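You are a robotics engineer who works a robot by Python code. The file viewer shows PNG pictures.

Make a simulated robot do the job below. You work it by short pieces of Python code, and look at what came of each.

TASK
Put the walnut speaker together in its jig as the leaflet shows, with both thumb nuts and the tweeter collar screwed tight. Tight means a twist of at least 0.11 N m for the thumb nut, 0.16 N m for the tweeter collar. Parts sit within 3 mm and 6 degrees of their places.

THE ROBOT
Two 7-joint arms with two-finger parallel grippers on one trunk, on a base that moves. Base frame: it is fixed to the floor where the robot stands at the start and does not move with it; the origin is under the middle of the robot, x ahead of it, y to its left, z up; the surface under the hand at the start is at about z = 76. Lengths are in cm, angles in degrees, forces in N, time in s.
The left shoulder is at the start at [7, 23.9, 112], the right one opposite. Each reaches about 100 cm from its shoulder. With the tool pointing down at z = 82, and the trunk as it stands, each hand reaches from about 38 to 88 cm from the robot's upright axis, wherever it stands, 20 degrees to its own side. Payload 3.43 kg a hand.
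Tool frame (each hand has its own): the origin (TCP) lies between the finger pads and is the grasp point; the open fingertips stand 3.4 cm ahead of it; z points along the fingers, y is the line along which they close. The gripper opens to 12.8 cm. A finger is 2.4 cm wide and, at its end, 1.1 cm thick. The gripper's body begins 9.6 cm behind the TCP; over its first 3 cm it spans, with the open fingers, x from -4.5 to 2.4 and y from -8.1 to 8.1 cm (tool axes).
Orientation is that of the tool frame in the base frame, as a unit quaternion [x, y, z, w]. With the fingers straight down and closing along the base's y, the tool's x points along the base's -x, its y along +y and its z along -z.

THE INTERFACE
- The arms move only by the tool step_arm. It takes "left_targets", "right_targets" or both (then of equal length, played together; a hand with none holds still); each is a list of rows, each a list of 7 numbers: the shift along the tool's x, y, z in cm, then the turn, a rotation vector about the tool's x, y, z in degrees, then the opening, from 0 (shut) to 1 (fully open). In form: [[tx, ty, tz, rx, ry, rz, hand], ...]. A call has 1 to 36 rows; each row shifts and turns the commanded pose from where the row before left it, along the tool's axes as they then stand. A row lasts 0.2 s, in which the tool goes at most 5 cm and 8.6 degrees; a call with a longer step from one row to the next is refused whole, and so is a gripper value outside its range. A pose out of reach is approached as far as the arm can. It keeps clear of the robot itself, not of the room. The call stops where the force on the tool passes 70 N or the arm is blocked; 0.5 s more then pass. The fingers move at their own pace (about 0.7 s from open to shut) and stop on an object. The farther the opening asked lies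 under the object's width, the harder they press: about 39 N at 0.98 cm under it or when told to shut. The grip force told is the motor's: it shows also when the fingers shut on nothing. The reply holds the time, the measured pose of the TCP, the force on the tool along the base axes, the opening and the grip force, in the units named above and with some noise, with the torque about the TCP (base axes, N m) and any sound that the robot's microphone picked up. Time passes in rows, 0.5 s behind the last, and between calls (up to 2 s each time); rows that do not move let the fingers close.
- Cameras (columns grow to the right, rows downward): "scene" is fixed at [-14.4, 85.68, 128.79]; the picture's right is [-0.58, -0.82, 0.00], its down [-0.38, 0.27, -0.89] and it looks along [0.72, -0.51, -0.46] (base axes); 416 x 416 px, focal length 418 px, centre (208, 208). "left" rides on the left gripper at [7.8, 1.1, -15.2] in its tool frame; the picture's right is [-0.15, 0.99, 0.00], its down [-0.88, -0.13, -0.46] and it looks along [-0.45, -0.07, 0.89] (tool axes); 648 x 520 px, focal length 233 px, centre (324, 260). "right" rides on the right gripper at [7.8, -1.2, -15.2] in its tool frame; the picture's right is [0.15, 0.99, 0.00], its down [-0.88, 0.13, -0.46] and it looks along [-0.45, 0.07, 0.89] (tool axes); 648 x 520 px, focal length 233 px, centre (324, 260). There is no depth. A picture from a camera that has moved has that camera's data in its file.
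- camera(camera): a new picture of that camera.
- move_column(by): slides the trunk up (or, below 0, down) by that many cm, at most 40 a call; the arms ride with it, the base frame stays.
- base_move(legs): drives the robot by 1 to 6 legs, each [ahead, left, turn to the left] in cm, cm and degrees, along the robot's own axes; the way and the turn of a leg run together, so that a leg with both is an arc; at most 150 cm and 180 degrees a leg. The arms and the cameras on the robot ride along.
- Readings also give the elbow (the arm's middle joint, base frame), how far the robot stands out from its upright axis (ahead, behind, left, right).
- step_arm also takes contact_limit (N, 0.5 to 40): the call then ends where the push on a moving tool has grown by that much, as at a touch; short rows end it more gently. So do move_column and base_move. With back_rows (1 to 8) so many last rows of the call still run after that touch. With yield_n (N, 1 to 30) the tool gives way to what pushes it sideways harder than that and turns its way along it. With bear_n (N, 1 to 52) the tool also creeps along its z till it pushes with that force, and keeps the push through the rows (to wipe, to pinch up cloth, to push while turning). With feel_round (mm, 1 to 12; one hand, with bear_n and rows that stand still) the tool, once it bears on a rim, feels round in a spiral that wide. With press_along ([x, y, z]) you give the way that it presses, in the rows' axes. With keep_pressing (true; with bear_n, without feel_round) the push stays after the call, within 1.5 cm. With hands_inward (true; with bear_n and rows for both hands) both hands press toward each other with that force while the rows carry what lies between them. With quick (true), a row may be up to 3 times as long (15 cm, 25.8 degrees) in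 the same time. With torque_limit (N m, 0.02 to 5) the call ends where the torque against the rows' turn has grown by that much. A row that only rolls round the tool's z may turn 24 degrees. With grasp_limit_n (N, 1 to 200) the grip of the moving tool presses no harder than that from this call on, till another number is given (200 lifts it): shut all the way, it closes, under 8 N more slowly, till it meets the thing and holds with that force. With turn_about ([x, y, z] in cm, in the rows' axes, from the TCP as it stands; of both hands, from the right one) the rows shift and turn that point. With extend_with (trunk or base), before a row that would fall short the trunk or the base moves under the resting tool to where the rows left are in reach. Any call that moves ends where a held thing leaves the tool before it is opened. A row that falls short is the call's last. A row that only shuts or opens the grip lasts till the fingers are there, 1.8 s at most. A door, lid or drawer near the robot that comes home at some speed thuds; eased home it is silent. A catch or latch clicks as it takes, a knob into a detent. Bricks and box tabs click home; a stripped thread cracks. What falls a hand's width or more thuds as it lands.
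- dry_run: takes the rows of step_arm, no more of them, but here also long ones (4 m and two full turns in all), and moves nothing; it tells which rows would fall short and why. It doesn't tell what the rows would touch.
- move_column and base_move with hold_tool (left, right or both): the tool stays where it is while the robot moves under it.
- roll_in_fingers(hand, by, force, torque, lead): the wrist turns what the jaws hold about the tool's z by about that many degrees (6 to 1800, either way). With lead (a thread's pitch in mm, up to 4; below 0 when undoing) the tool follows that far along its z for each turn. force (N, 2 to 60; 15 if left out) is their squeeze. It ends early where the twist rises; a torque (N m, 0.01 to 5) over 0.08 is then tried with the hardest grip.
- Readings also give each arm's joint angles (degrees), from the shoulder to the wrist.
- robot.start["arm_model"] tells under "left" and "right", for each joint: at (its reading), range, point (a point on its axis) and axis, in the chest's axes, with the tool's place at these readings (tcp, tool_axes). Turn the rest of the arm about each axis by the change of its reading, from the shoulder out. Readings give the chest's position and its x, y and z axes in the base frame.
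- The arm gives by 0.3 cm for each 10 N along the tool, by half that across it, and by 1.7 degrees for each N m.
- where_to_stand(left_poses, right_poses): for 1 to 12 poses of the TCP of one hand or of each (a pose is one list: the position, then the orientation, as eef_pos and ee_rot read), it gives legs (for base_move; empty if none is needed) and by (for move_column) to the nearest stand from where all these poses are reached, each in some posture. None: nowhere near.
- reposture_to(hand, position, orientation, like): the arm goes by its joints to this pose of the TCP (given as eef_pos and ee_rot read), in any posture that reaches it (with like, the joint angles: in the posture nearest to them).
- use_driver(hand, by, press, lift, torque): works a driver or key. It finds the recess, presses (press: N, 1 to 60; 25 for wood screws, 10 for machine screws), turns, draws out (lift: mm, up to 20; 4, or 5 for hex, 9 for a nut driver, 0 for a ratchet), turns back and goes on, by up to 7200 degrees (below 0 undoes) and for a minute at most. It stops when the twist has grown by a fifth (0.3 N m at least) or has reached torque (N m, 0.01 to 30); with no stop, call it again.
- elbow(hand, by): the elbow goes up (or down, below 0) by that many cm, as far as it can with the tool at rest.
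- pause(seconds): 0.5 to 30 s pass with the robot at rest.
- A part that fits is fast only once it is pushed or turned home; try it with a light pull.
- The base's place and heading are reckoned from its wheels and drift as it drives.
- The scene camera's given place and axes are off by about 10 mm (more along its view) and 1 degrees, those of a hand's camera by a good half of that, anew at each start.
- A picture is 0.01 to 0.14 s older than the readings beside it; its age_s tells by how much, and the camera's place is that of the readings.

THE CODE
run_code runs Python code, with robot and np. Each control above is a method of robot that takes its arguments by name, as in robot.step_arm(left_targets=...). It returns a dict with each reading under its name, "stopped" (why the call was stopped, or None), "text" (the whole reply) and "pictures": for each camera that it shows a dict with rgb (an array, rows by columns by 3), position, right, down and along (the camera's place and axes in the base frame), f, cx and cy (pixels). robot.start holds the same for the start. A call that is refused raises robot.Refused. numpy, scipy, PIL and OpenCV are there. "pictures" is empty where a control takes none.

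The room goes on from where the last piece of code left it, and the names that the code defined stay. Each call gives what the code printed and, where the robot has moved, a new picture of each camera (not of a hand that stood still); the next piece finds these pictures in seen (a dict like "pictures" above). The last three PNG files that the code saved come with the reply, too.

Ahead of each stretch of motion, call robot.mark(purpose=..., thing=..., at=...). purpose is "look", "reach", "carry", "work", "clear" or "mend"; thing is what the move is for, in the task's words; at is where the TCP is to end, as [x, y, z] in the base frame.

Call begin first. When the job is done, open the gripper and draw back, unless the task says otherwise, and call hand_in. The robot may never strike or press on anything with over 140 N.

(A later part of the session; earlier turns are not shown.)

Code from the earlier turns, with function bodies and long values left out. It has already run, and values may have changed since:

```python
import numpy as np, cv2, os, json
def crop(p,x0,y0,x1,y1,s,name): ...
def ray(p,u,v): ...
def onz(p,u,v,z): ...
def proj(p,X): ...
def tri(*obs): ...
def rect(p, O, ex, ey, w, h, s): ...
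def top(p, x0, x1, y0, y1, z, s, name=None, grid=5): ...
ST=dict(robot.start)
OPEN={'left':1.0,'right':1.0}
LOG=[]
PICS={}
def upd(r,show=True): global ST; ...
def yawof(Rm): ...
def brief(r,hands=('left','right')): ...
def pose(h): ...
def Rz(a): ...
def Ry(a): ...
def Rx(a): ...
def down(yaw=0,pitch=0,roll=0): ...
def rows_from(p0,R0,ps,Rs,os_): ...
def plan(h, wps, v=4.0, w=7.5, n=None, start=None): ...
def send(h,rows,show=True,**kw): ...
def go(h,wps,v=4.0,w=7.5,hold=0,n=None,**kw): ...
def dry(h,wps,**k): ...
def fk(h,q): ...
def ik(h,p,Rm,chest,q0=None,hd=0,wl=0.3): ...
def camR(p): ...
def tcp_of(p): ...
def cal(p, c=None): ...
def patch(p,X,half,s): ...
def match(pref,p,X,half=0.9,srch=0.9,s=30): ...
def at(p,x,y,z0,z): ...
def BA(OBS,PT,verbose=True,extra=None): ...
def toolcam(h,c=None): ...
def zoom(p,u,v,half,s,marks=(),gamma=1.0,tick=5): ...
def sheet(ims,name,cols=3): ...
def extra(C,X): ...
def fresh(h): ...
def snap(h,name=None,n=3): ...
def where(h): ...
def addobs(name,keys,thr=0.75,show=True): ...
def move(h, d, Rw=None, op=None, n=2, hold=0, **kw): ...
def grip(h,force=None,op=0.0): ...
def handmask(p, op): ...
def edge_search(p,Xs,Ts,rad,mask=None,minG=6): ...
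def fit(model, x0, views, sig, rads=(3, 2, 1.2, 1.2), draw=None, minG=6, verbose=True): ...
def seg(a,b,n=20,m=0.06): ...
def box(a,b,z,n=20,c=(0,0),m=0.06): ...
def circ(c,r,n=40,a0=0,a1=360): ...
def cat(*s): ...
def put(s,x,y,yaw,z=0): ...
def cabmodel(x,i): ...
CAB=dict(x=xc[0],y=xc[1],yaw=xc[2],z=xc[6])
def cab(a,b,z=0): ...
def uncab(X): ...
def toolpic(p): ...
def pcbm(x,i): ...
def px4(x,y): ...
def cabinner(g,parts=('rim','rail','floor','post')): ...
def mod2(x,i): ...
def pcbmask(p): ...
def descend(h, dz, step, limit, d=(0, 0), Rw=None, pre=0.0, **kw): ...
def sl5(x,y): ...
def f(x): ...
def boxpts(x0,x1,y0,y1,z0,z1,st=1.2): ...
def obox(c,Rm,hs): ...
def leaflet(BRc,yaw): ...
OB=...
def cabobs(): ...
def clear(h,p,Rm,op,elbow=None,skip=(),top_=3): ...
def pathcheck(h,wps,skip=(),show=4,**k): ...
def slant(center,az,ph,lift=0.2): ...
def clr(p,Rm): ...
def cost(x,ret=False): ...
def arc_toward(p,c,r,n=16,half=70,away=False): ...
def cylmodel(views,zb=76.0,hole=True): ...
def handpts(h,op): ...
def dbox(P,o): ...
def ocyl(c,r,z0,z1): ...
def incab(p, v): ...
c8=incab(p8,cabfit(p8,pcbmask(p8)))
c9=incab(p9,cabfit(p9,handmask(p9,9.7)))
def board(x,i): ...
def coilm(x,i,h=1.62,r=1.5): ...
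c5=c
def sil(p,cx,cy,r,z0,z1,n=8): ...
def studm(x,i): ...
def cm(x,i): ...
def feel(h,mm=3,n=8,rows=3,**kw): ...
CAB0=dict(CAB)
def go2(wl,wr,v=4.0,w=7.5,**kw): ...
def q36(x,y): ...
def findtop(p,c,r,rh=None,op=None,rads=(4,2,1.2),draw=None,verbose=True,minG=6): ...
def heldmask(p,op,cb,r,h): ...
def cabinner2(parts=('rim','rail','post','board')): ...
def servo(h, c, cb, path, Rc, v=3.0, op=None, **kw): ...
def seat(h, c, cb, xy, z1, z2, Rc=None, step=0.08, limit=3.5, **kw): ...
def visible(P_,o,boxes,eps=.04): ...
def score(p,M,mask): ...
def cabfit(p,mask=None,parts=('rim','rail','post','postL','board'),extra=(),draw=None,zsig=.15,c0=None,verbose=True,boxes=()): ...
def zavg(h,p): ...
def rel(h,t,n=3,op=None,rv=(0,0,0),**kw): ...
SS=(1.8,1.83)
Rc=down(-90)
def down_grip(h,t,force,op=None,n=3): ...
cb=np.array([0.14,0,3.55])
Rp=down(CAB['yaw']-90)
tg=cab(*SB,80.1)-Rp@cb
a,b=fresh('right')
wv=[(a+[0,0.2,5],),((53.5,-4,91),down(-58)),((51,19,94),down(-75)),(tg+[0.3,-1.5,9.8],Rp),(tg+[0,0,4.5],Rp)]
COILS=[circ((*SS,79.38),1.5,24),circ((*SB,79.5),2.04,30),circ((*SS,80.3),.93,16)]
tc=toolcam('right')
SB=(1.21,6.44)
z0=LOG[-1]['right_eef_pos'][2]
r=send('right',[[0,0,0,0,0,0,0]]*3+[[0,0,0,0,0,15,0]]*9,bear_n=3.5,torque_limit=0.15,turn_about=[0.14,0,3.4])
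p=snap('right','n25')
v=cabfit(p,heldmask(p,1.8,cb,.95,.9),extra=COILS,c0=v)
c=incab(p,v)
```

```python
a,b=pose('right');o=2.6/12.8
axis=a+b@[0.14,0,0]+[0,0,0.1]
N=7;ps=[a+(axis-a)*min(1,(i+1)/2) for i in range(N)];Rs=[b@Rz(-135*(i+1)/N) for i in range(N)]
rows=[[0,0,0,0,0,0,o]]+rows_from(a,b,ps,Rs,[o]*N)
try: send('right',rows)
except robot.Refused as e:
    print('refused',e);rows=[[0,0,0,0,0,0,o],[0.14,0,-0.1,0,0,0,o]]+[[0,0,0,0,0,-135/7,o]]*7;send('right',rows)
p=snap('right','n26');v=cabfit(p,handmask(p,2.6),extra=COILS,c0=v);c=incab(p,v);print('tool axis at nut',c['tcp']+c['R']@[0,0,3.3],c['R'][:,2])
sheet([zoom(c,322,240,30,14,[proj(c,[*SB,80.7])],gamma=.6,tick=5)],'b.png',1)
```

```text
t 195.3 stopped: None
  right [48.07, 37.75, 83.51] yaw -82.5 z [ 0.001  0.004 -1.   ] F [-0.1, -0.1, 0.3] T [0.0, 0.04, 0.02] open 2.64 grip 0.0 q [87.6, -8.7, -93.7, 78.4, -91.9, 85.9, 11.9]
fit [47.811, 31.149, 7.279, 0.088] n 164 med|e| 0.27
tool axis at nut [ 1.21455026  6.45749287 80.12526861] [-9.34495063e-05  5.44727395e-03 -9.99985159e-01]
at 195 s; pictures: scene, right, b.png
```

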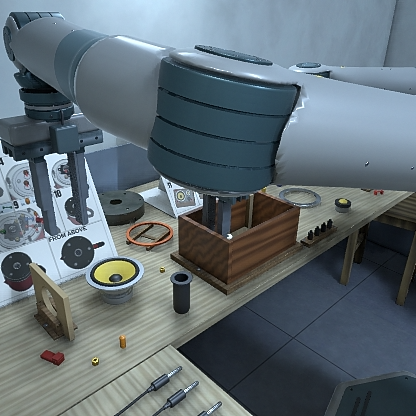

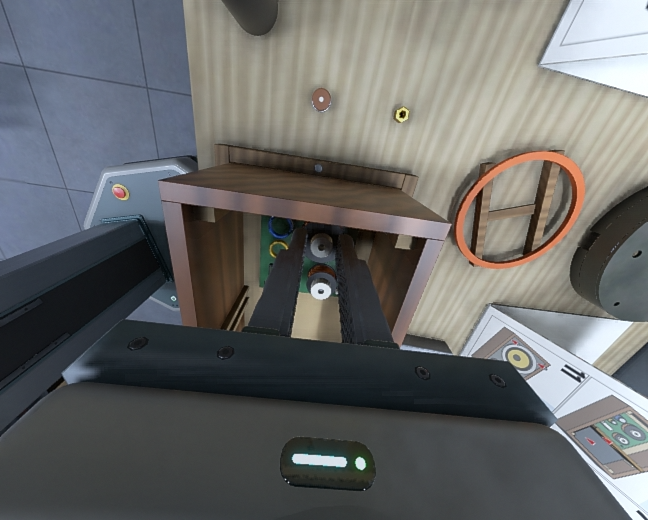

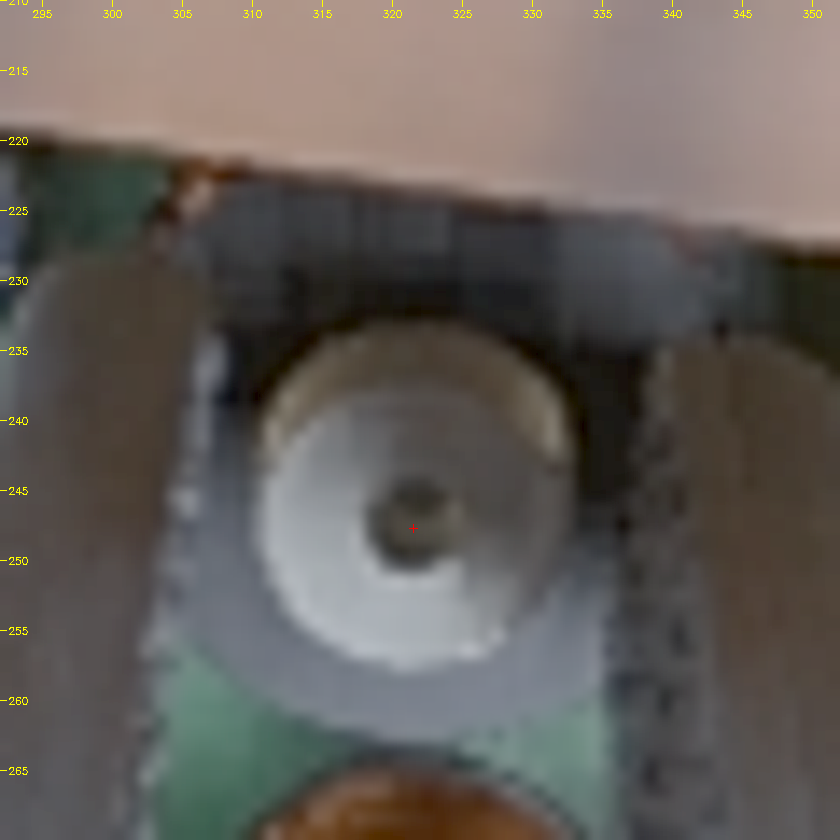

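```python
r=upd(robot.roll_in_fingers(hand='right',by=1800,force=15,torque=0.17,lead=1.0));print(r['text'][-120:])
OPEN['right']=r['right_opening']/12.8
p=snap('right','n27');v=cabfit(p,handmask(p,r['right_opening']),extra=COILS,c0=v);c=incab(p,v);print('tcp in cab',c['tcp'],c['R'][:,2])
crop(p,270,190,380,300,8,'a.png')
# resistor and capacitors, from pictures already taken
pa=cal(PICS['bc0']);pb=cal(PICS['bc1']);pc_=cal(PICS['b1R'])
V=[(pa,None),(pb,None),(pc_,None)]
xr=fit(lambda x,i:put(box(x[3],x[4],x[5],8,m=.15),*x[:3]),[58.6,-31.2,2,1.2,.5,77.8],V,[.5,.5,5,.3,.3,.5],rads=(3,2,1.2),draw='b.png')
```

```text
t 257.3 stopped: the twist at the wrist rose to the torque asked for
  left [46.06, 68.95, 99.13] yaw -172.7 z [-0.002  0.004 -1.   ] F [0.1, -0.7, 0.2] T [0.01, 0.03, 0.01] open 4.0 grip 0.0 q [110.6, 57.6, -104.9, 80.8, -80.1, 94.3, 7.3]
  right [48.22, 37.94, 83.12] yaw -128.8 z [ 0.009  0.004 -1.   ] F [-0.5, -0.9, -0.1] T [-0.02, 0.03, -0.04] open 2.82 grip 0.4 q [88.3, -9.0, -95.3, 78.3, -91.4, 84.5, 58.5]
25], [0.0031, 0.004, 1.0]]
fingers rolled: 973.0
strokes: 8
stopped: the twist at the wrist rose to the torque asked for
fit [47.829, 31.276, 7.278, -0.037] n 174 med|e| 0.32
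tcp in cab [ 1.22714817  6.48225267 83.13360555] [ 0.01019017  0.00658785 -0.99992638]
fit [58.453, -31.21, -2.073, 1.232, 0.502, 77.983] n 76 med|e| 0.12
at 257 s; pictures: scene, right, a.png, b.png
```

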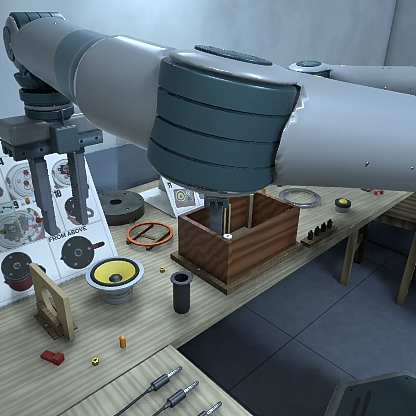

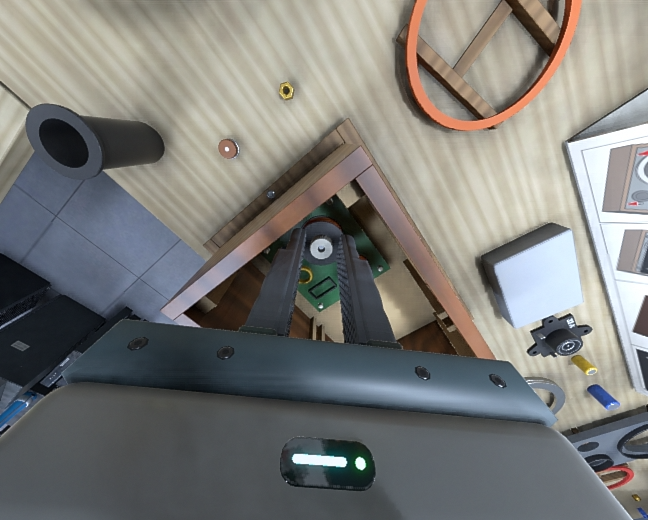

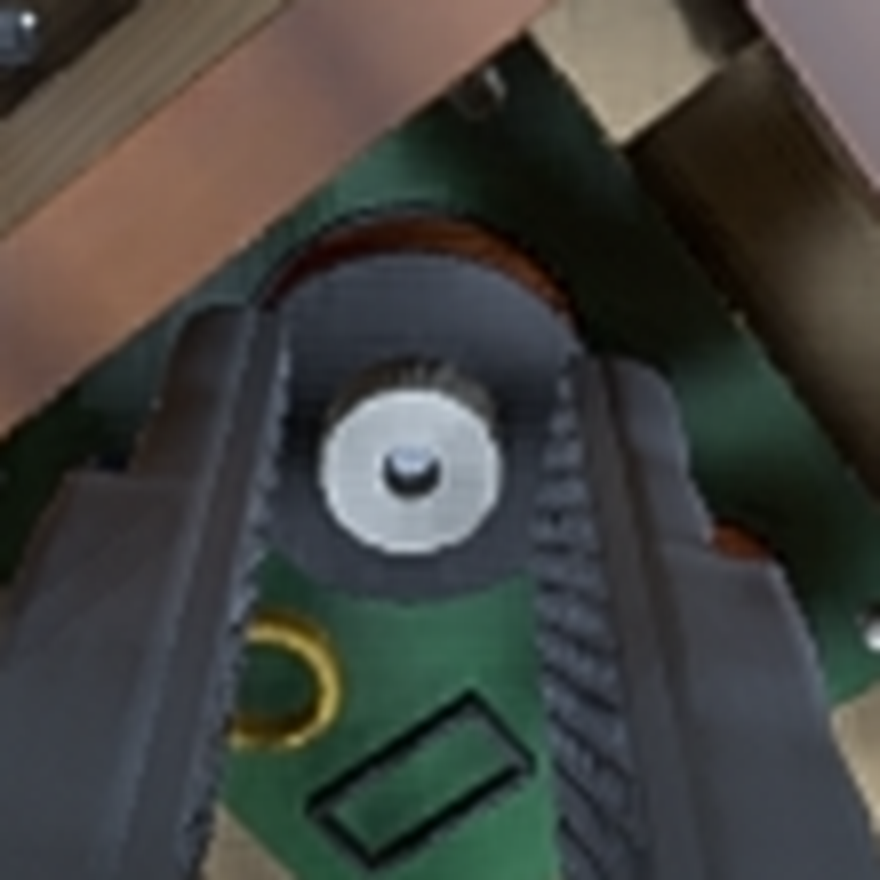

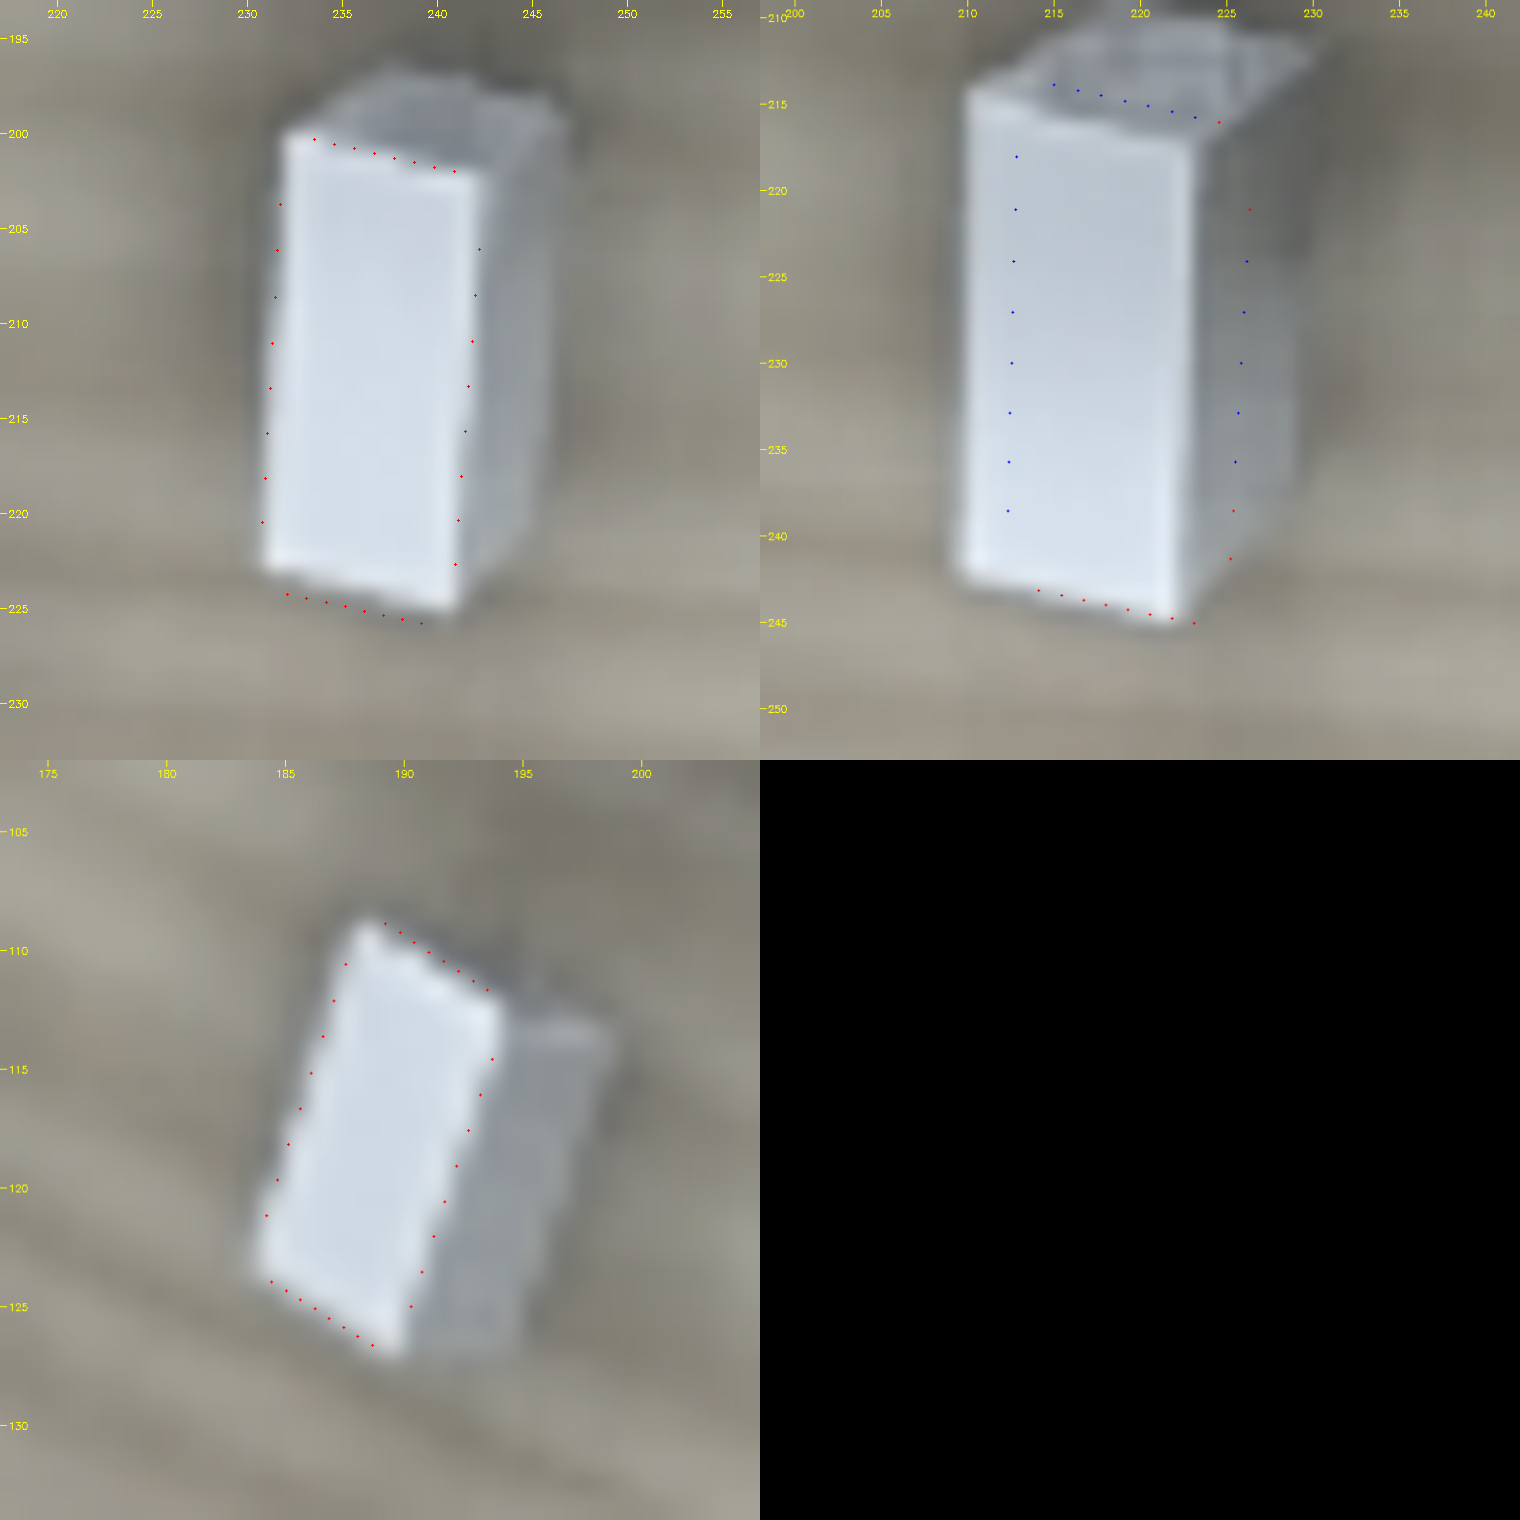

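```python
def reg(name,op,**k):
    p=cal(PICS[name]);return incab(p,cabfit(p,handmask(p,op),verbose=False,**k))
cs=[c8,c9,c5,reg('sc8',8,c0=[CAB0['x'],CAB0['y'],CAB0['yaw'],0]),reg('n13',1.8,extra=COILS),reg('n15',1.8,extra=COILS)]
V=[(q,None) for q in cs]
SY=fit(lambda x,i:cat(circ(x[:3],x[3],24),circ(x[:3],x[4],24)),[-2.7,4.5,78.15,.93,.73],V,[.3,.3,.3,.1,.1],rads=(1.2,1,.8),draw='a.png')
SBl=fit(lambda x,i:cat(circ(x[:3],x[3],24),circ(x[:3],x[4],24)),[-2.7,6.85,78.15,1.12,.92],V,[.3,.3,.3,.1,.1],rads=(1.2,1,.8))
SR=fit(lambda x,i:cat(box(x[3],x[4],x[2],8,c=x[:2],m=.15),box(x[3]+.16,x[4]+.16,x[2],8,c=x[:2],m=.15)),[-2.2,1.9,78.1,1.27,.57],V,[.3,.3,.3,.1,.1],rads=(1.2,1,.8),draw='b.png')
pa=cal(PICS['n11']);pb=cal(PICS['n21']);pc_=cal(PICS['b1R'])
print('yellow top',tri((pa,624,191),(pb,609,260),(pc_,815/2.4,631/2.4)))
print('blue top',tri((pa,515.5,279.5),(pb,517,329),(pc_,722/2.4,607/2.4)))
sheet([zoom(pa,608,190,34,8,tick=10),zoom(pa,505,272,34,8,tick=10),zoom(cal(PICS['pcb3']),92,150,34,8,tick=10)],'c.png')
```

```text
fit [-2.699, 4.415, 78.26, 0.913, 0.714] n 286 med|e| 0.17
fit [-2.69, 6.816, 78.278, 1.12, 0.908] n 277 med|e| 0.22
fit [-2.192, 1.89, 78.069, 1.233, 0.579] n 288 med|e| 0.26
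yellow top (array([68.34,  3.67, 78.51]), [array([-1.4, -2.6]), array([1.6, 1. ]), array([-0.5,  0.2])])
blue top (array([70.27, -4.55, 78.81]), [array([ 0. , -2.7]), array([0.8, 1.3]), array([-0.7,  0. ])])
at 257 s; pictures: c.png
```

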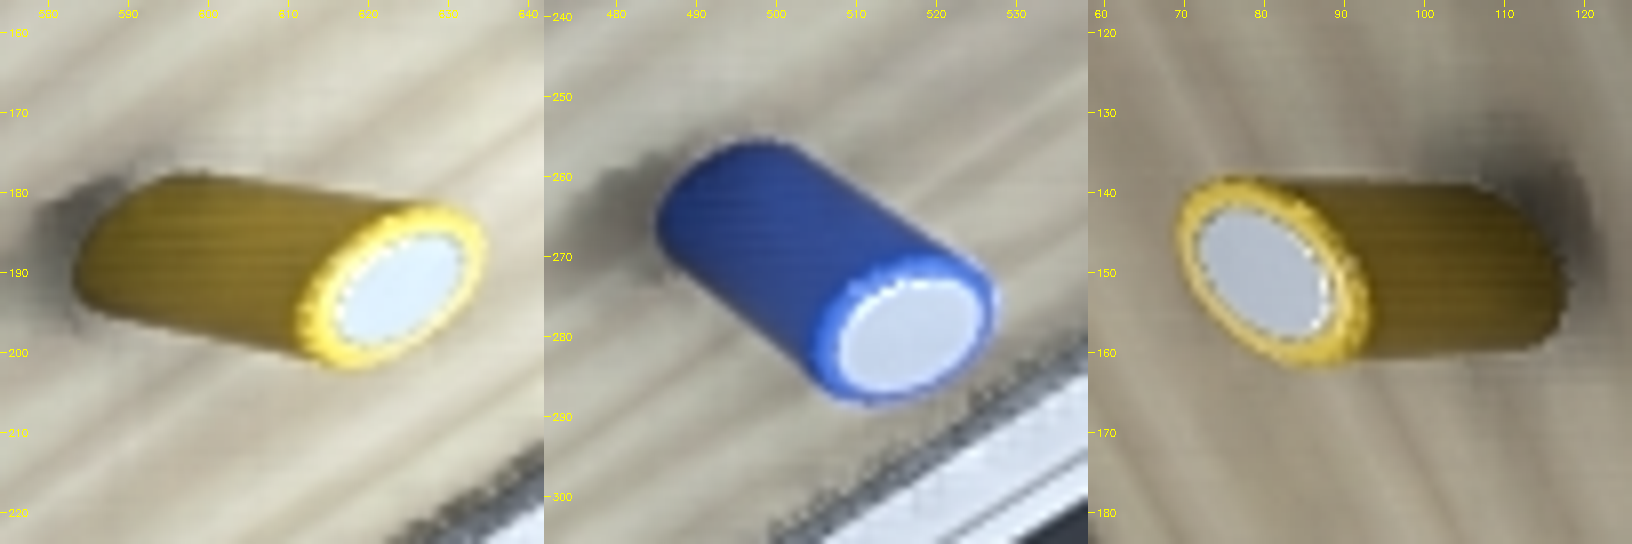

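```python
def cylfit(p,x0,zb=76.0,draw=None,rads=(3,2,1.2),mask=None,sig=(.6,.6,.5,.2)):
    def m(x,i): return cat(circ(x[:3],x[3],24),arc_toward(p,np.array([x[0],x[1],zb]),x[3],12,60),sil(p,x[0],x[1],x[3],zb,x[2]))
    return fit(m,x0,[(p,mask)],sig,rads=rads,draw=draw)
def init(p,ut,ub,r): 
    b=onz(p,*ub,76);d=ray(p,*ut);s=((b-p['position'])[:2]@d[:2])/(d[:2]@d[:2]);return [b[0],b[1],(p['position']+s*d)[2],r]
xy_=cylfit(pa,init(pa,(623,191.7),(594,186.7),.66));xbl=cylfit(pa,init(pa,(516,279.5),(495.5,263.7),.86))
p3=cal(PICS['pcb3']);cylfit(p3,init(p3,(81,150),(106.5,149.5),.66))
pq=cal(PICS['bc0'])
fit(lambda x,i:put(cat(box(1.2,.5,x[3],8,m=.15),seg((-1.2,-.5,76),(-1.2,.5,76),6),seg((-1.2,.5,76),(1.2,.5,76),10)),*x[:3]),[58.45,-31.2,-2,77.9],[(pq,None)],[.5,.5,5,.5],rads=(1.5,1.2),minG=3)
sheet([np.array(crop(PICS['start_left'],65,175,105,215,14,'a.png')),np.array(crop(snap('scene'),345,160,385,200,14,'a.png'))],'a.png',2)
```

```text
fit [69.055, 3.987, 78.078, 0.687] n 52 med|e| 0.10
fit [70.72, -4.572, 78.61, 0.868] n 52 med|e| 0.10
fit [68.498, 4.331, 78.052, 0.676] n 52 med|e| 0.19
fit [58.539, -31.345, -2.253, 77.559] n 48 med|e| 0.12
at 257 s; pictures: a.png
```

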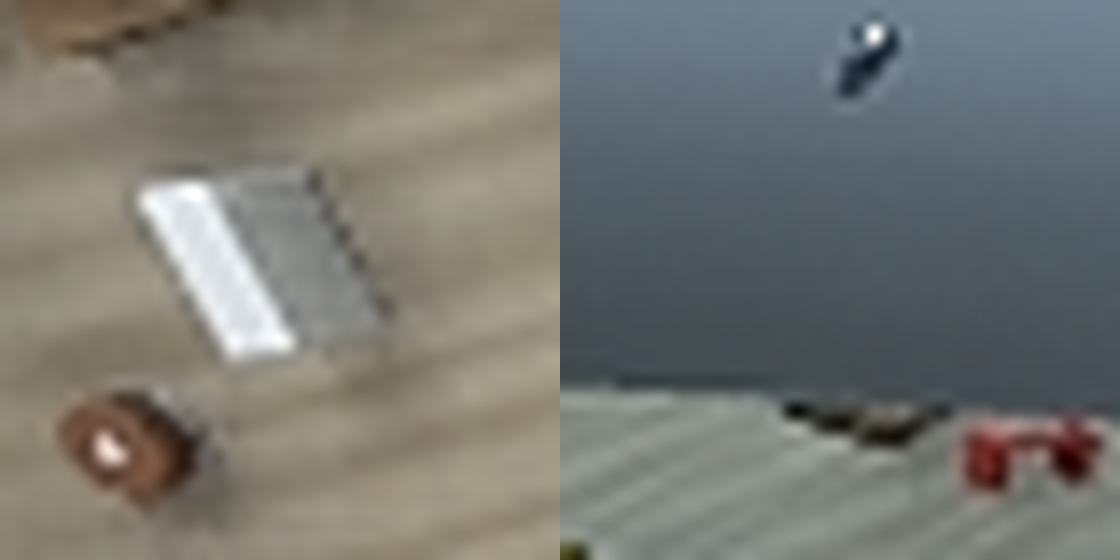

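```python
SY_=(-2.70,4.41);SBL=(-2.70,6.82);SR_=(-2.2,1.9)
robot.mark(purpose='clear',thing='thumb nut',at=[48.5,36,93])
a,b=fresh('right')
go('right',[(a+[0,0,4],down(-129)),(a+[0.4,-1.5,10],down(-135))],v=3.5)
p=snap('right','n28')
r0=np.array([58.6,-31.4,77.6]);Rn=down(-182.2)
robot.mark(purpose='reach',thing='resistor',at=[58.6,-31.4,80.2])
wv=[((53,16,94),down(-150),2.6),((58,-22,90),down(-178)),(r0*[1,1,0]+[0,0.5,86],Rn),(r0*[1,1,0]+[0,0,82.3],Rn,2.4)]
pathcheck('right',wv,show=3)
go('right',wv)
def boxfit(p,c0,ha,hb,zt,mask=None,draw=None,rads=(5,2.5,1.2,1.2)):
    return fit(lambda x,i:put(box(ha,hb,zt,8,m=.15),*x),c0,[(p,mask)],[.6,.6,6],rads=rads,draw=draw)
p=snap('right','r0');zt=77.6+p['tcp'][2]-zavg('right',p);x=boxfit(p,[*r0[:2],-2.2],1.2,.5,zt,handmask(p,2.2),'a.png');t=(np.r_[x[:2],zt]-p['tcp'])@p['R'];print(t,yawof(p['R']))
```

```text
t 258.6 stopped: None
  right [48.66, 36.68, 93.26] yaw -135.0 z [-0.007 -0.009 -1.   ] F [-0.2, -0.2, 0.0] T [-0.01, 0.01, -0.01] open 2.82 grip 0.0 q [95.9, -7.2, -89.2, 79.7, -83.9, 91.3, 64.1]
20 rows; ik 0 [-11. 105. -10. 129. -91.  64.  63.] every row is in reach
    ((3.8, 'fing', 'cR'), 3, [51.0, 25.0, 94.0])
    ((3.8, 'fing', 'cR'), 4, [52.0, 21.0, 94.0])
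    ((3.9, 'fing', 'cR'), 5, [53.0, 17.0, 94.0])
t 263.6 stopped: None
  right [58.54, -31.23, 82.2] yaw 177.9 z [ 0.002  0.002 -1.   ] F [0.6, 0.5, -0.2] T [0.02, 0.0, 0.01] open 2.39 grip 0.1 q [82.3, 90.9, -92.9, 129.1, -96.8, 81.3, 62.9]
fit [58.405, -31.536, -2.688] n 32 med|e| 0.08
[-0.24772149  0.08048403  4.60902599] 177.78652284812821
at 264 s; pictures: scene, right, a.png
```

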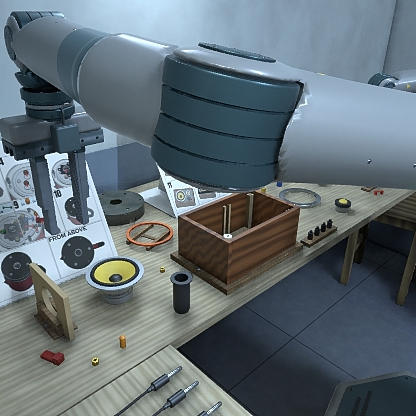

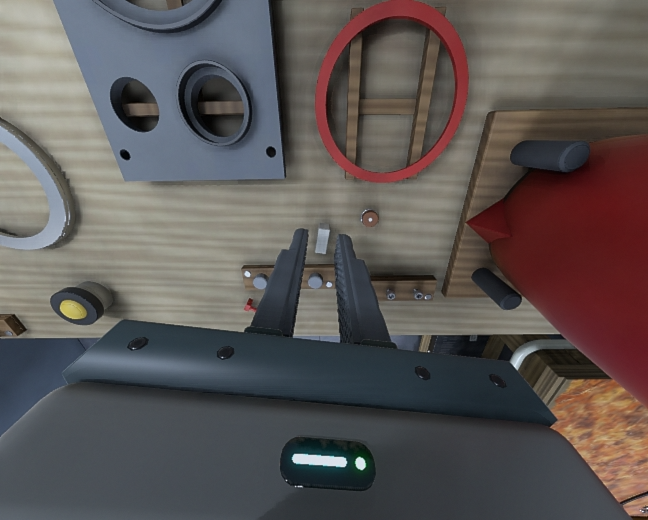

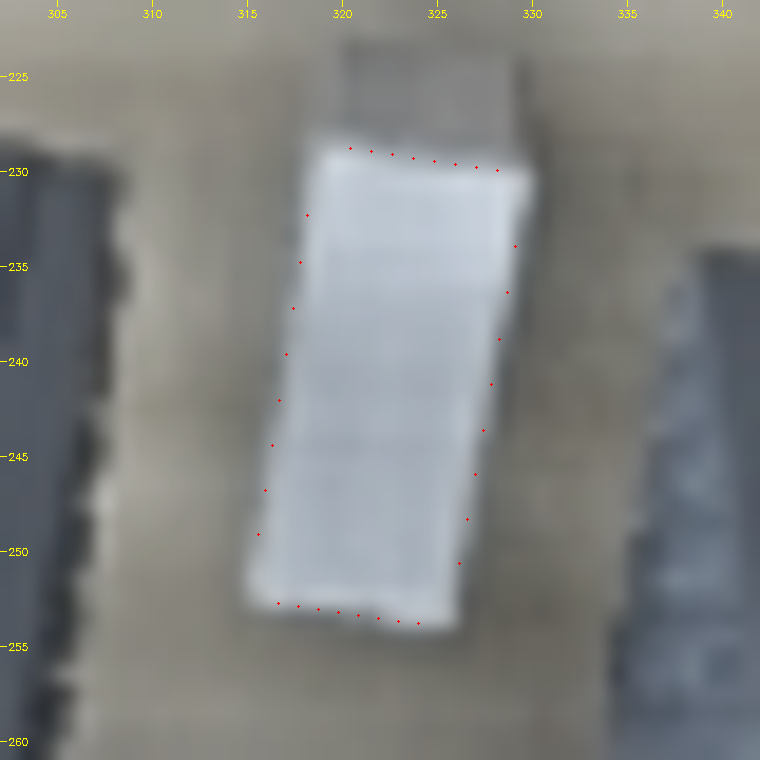

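```python
down_grip('right',[t[0]+0.05,t[1],zavg('right',p)-80.28],25,op=2.0)
p=snap('right','r1');zb=76+p['tcp'][2]-zavg('right',p)
def resm(x,i): return put(cat(box(1.2,.5,x[3],8,m=.15),seg((1.2,-.5,zb),(1.2,.5,zb),6)),*x[:3])
x=fit(resm,[x[0],x[1],-2.4,zb+1.7],[(p,None)],[.3,.3,1,.2],rads=(3,1.5,1.2),draw='a.png',minG=3)
cb=(np.r_[x[:2],zb]-p['tcp'])@p['R'];print('bottom in tool',cb,'height',x[3]-zb)
if .8<ST['right_opening']<1.15:
    Rp=down(CAB['yaw']-180);tg=cab(*SR_,77.6)-Rp@cb
    robot.mark(purpose='carry',thing='resistor',at=tg.tolist())
    a,b=fresh('right')
    wv=[(a+[0,0.3,5],),((56.5,-18,91),),((48,17,94.5),Rp),(tg+[0.1,-1.5,12],Rp),(tg+[0,0,5.5],Rp)]
    go('right',wv)
    INS=[circ((*SS,79.36),1.5,24),circ((*SB,79.45),2.04,30),circ((*SS,80.28),.92,16),circ((*SB,80.35),.92,16),circ((*SY_,78.26),.913,16),circ((*SBL,78.27),1.12,16)]
    p=snap('right','r2');v=cabfit(p,heldmask(p,1,cb,1.2,1.7),extra=INS);c=incab(p,v);print('bottom in cab',c['tcp']+c['R']@cb,c['R'][:,2],yawof(c['R']))
    sheet([zoom(c,322,222,34,12,proj(c,box(1.25,.575,78.07,2,c=SR_,m=0)[0]),gamma=.6,tick=5)],'b.png',1)
```

```text
t 265.7 stopped: None
  right [58.5, -31.29, 80.12] yaw 177.9 z [-0.002  0.002 -1.   ] F [-0.2, -0.1, -0.1] T [-0.03, 0.0, 0.02] open 0.89 grip 24.7 q [80.1, 90.3, -94.2, 128.6, -98.9, 78.7, 63.4]
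fit [58.305, -31.4, -2.272, 77.704] n 31 med|e| 0.19
bottom in tool [-0.11769465 -0.02882177  4.1742747 ] height 1.650226862828859
t 271.3 stopped: None
  right [45.58, 32.89, 86.91] yaw -172.4 z [ 0.002 -0.004 -1.   ] F [0.0, -0.7, 0.6] T [0.02, 0.0, 0.04] open 0.89 grip 23.8 q [92.6, -3.7, -93.8, 92.1, -87.8, 86.0, 110.2]
fit [47.707, 31.183, 7.377, 0.162] n 470 med|e| 0.22
bottom in cab [-2.06128634  1.85635795 82.7493375 ] [ 0.00143142 -0.00137961 -0.99999802] -179.88563680077763
at 271 s; pictures: scene, right, a.png, b.png
```

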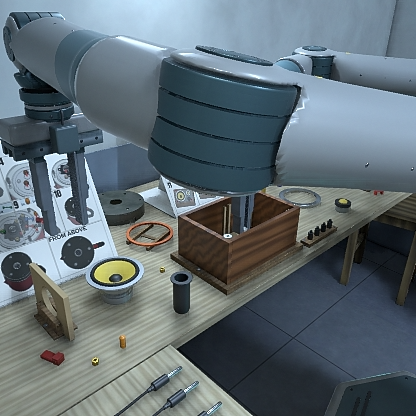

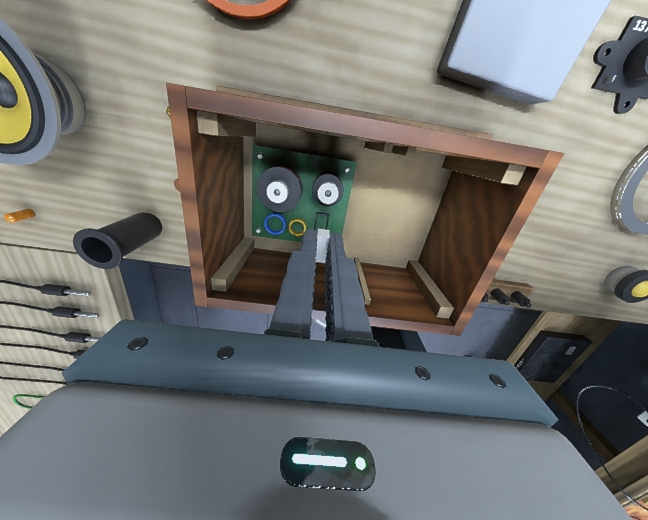

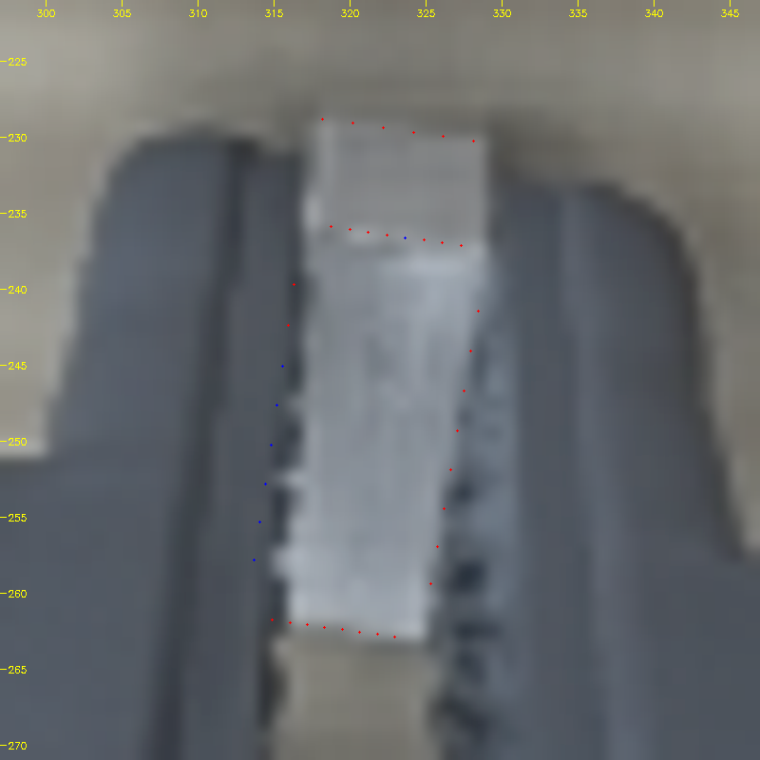

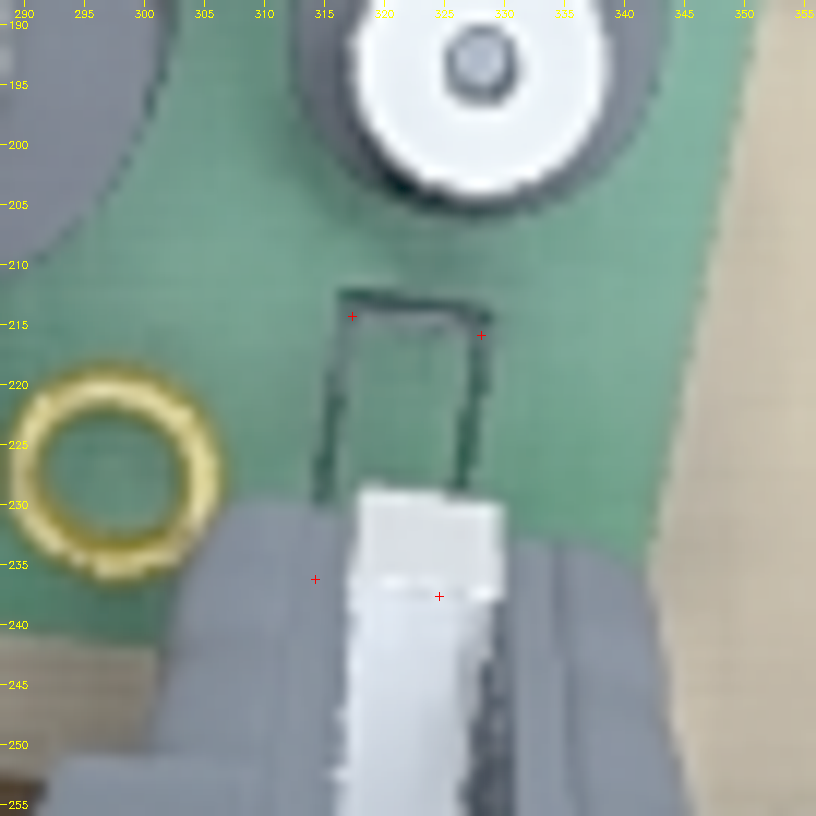

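```python
cb[1]=0.0;Rc=down(180)
servo('right',c,cb,[(*SR_,78.9)],Rc,v=2)
p=snap('right','r3');v=cabfit(p,heldmask(p,1,cb,1.2,1.7),extra=INS,c0=v);c=incab(p,v);print('bottom in cab',c['tcp']+c['R']@cb,c['R'][:,2],yawof(c['R']))
a=zoom(c,322,235,34,11,proj(c,box(1.25,.575,78.07,2,c=SR_,m=0)[0]),gamma=.6,tick=5)
r=seat('right',c,cb,SR_,78.45,77.1,step=.08,limit=7,Rc=Rc)
p=snap('right','r4');v=cabfit(p,heldmask(p,1,cb,1.2,1.7),extra=INS,c0=v);c=incab(p,v);print('bottom in cab',c['tcp']+c['R']@cb)
sheet([a,zoom(c,322,235,34,11,gamma=.6,tick=5)],'b.png',2)
```

```text
t 272.4 stopped: None
  right [45.43, 33.08, 83.24] yaw -172.4 z [ 0.    -0.004 -1.   ] F [0.7, 0.5, -0.5] T [0.0, 0.0, 0.01] open 0.89 grip 24.3 q [89.6, -4.1, -96.4, 91.6, -90.7, 83.8, 110.4]
fit [47.635, 31.205, 7.285, 0.117] n 408 med|e| 0.27
bottom in cab [-2.23346589  1.92032672 78.9097793 ] [ 0.0011981  -0.00371358 -0.99999239] -179.87805487626792
t 276.1 stopped: stopped in row 16 (right hand): the force on the tool changed by as much as was asked; the commanded pose now lies on the row's line, as far along as the tool got
  right [45.36, 33.15, 81.99] yaw -172.7 z [-0.012  0.003 -1.   ] F [-1.5, 1.5, 0.6] T [0.01, 0.21, 0.03] open 0.89 grip 24.1 q [88.5, -3.7, -96.8, 91.4, -91.3, 82.8, 110.0]
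['heard: snap']
fit [47.759, 31.364, 7.355, 0.083] n 367 med|e| 0.26
bottom in cab [-2.27330673  1.92554191 77.76948162]
at 276 s; pictures: scene, right, b.png
```

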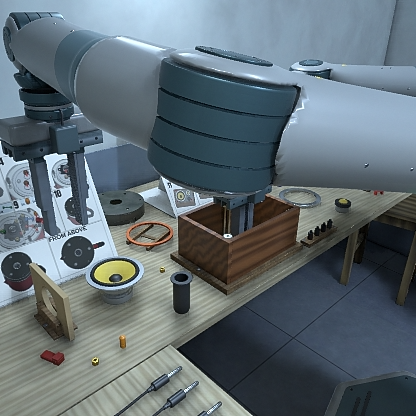

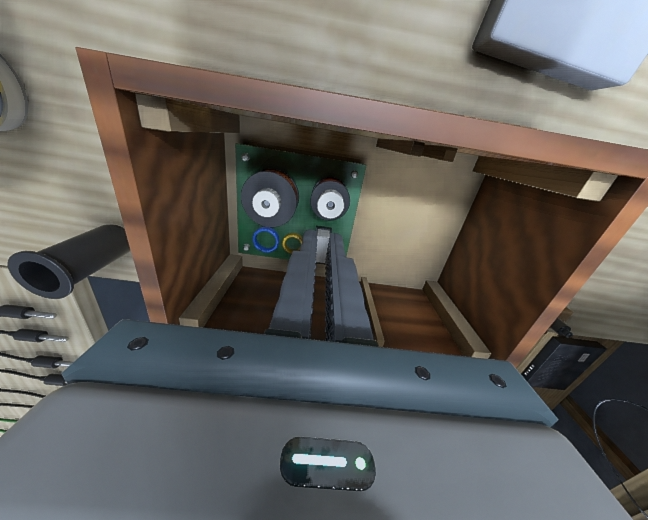

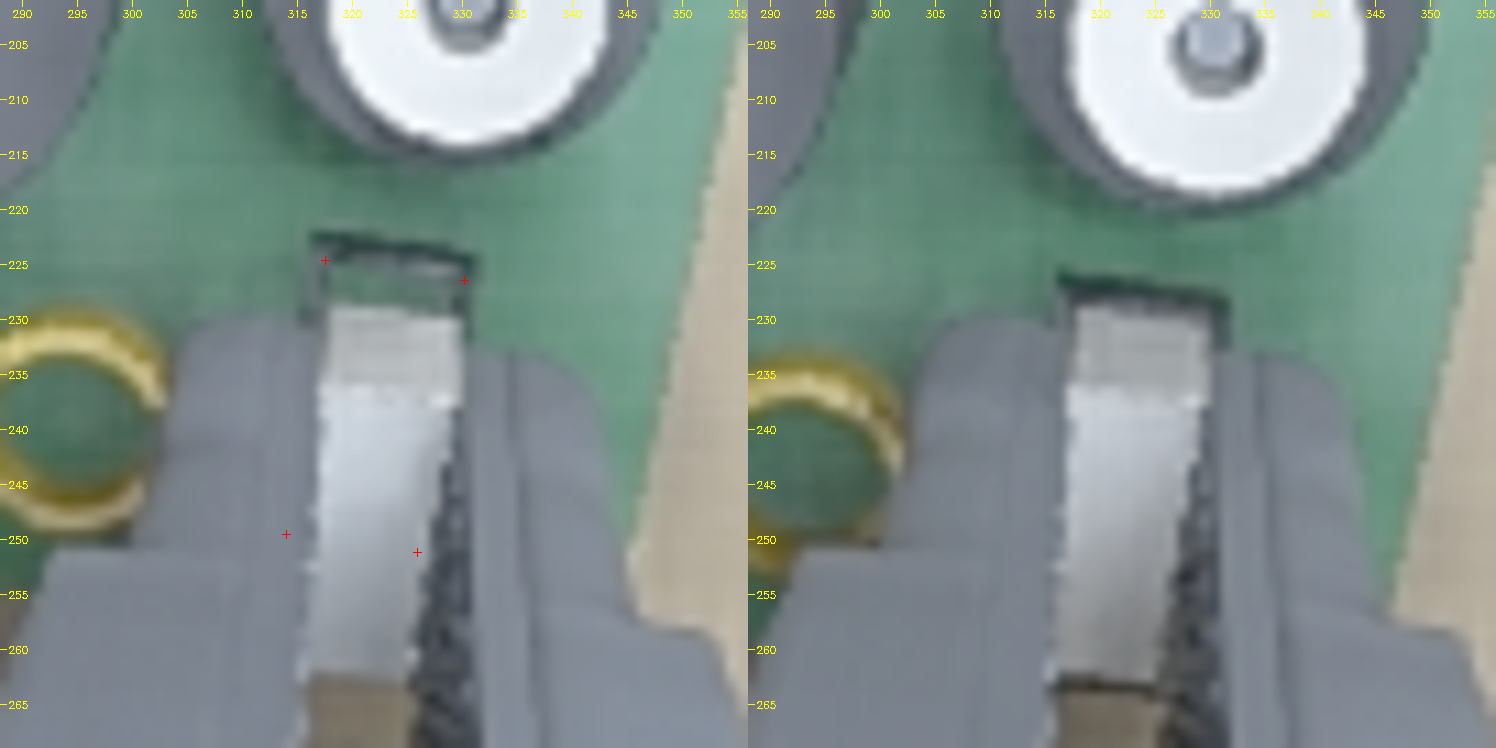

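```python
OB['ctrl']=ocyl((66.7,10.2),3.3,76,78)
robot.mark(purpose='clear',thing='resistor',at=[46,32,93])
send('right',[[0,0,0,0,0,0,1.7/12.8]],show=False)
a,b=fresh('right');Rn=down(CAB['yaw']-180)
go('right',[(a+[0,0,4],Rn),(a+[0.8,-0.5,11],Rn)],v=3.5)
p=snap('right','r5')
y0=np.array([68.8,3.95,78.05])
robot.mark(purpose='reach',thing='yellow capacitor',at=[68.8,3.95,80.5])
wv=[((55,21,94),Rn,2.2),((66,7,89),),(y0*[1,1,0]+[0,0,85.5],),(y0*[1,1,0]+[0,0,82.6],Rn,2.4)]
pathcheck('right',wv,show=3)
go('right',wv)
p=snap('right','y0');dzp=p['tcp'][2]-zavg('right',p)
X_,t=findtop(p,y0+[0,0,dzp],.66,.47,2.2,draw='a.png',rads=(6,3,1.2));print(p['tcp'],X_,t)
crop(PICS['r5'],250,150,390,260,8,'b.png')
```

```text
t 278.2 stopped: None
  right [46.02, 32.59, 93.05] yaw -172.7 z [-0.     0.004 -1.   ] F [0.5, -0.1, 0.5] T [0.02, 0.0, 0.0] open 1.71 grip 0.1 q [97.0, -2.3, -89.6, 92.4, -83.3, 89.4, 109.4]
12 rows; ik 0 [  93.   38. -101.  101.  -90.   80.   78.] every row is in reach
    ((1.5, 'fing', 'ctrl'), 11, [69.0, 4.0, 83.0])
    ((2.8, 'fing', 'ctrl'), 10, [69.0, 4.0, 84.0])
    ((3.7, 'fing', 'cF'), 4, [56.0, 19.0, 94.0])
t 281.5 stopped: None
  right [68.93, 4.08, 82.75] yaw -172.5 z [-0.001 -0.012 -1.   ] F [0.6, -0.5, 0.4] T [-0.01, 0.01, 0.0] open 2.39 grip 0.1 q [88.4, 38.3, -94.7, 101.6, -92.6, 85.1, 78.1]
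fit [68.773, 3.916] n 36 med|e| 0.25
[68.98628053  3.99444215 82.7983296 ] [68.77306952  3.91623356 78.0741648 ] [-0.2211968   0.00514443  4.7244422 ]
at 282 s; pictures: scene, right, a.png, b.png
```

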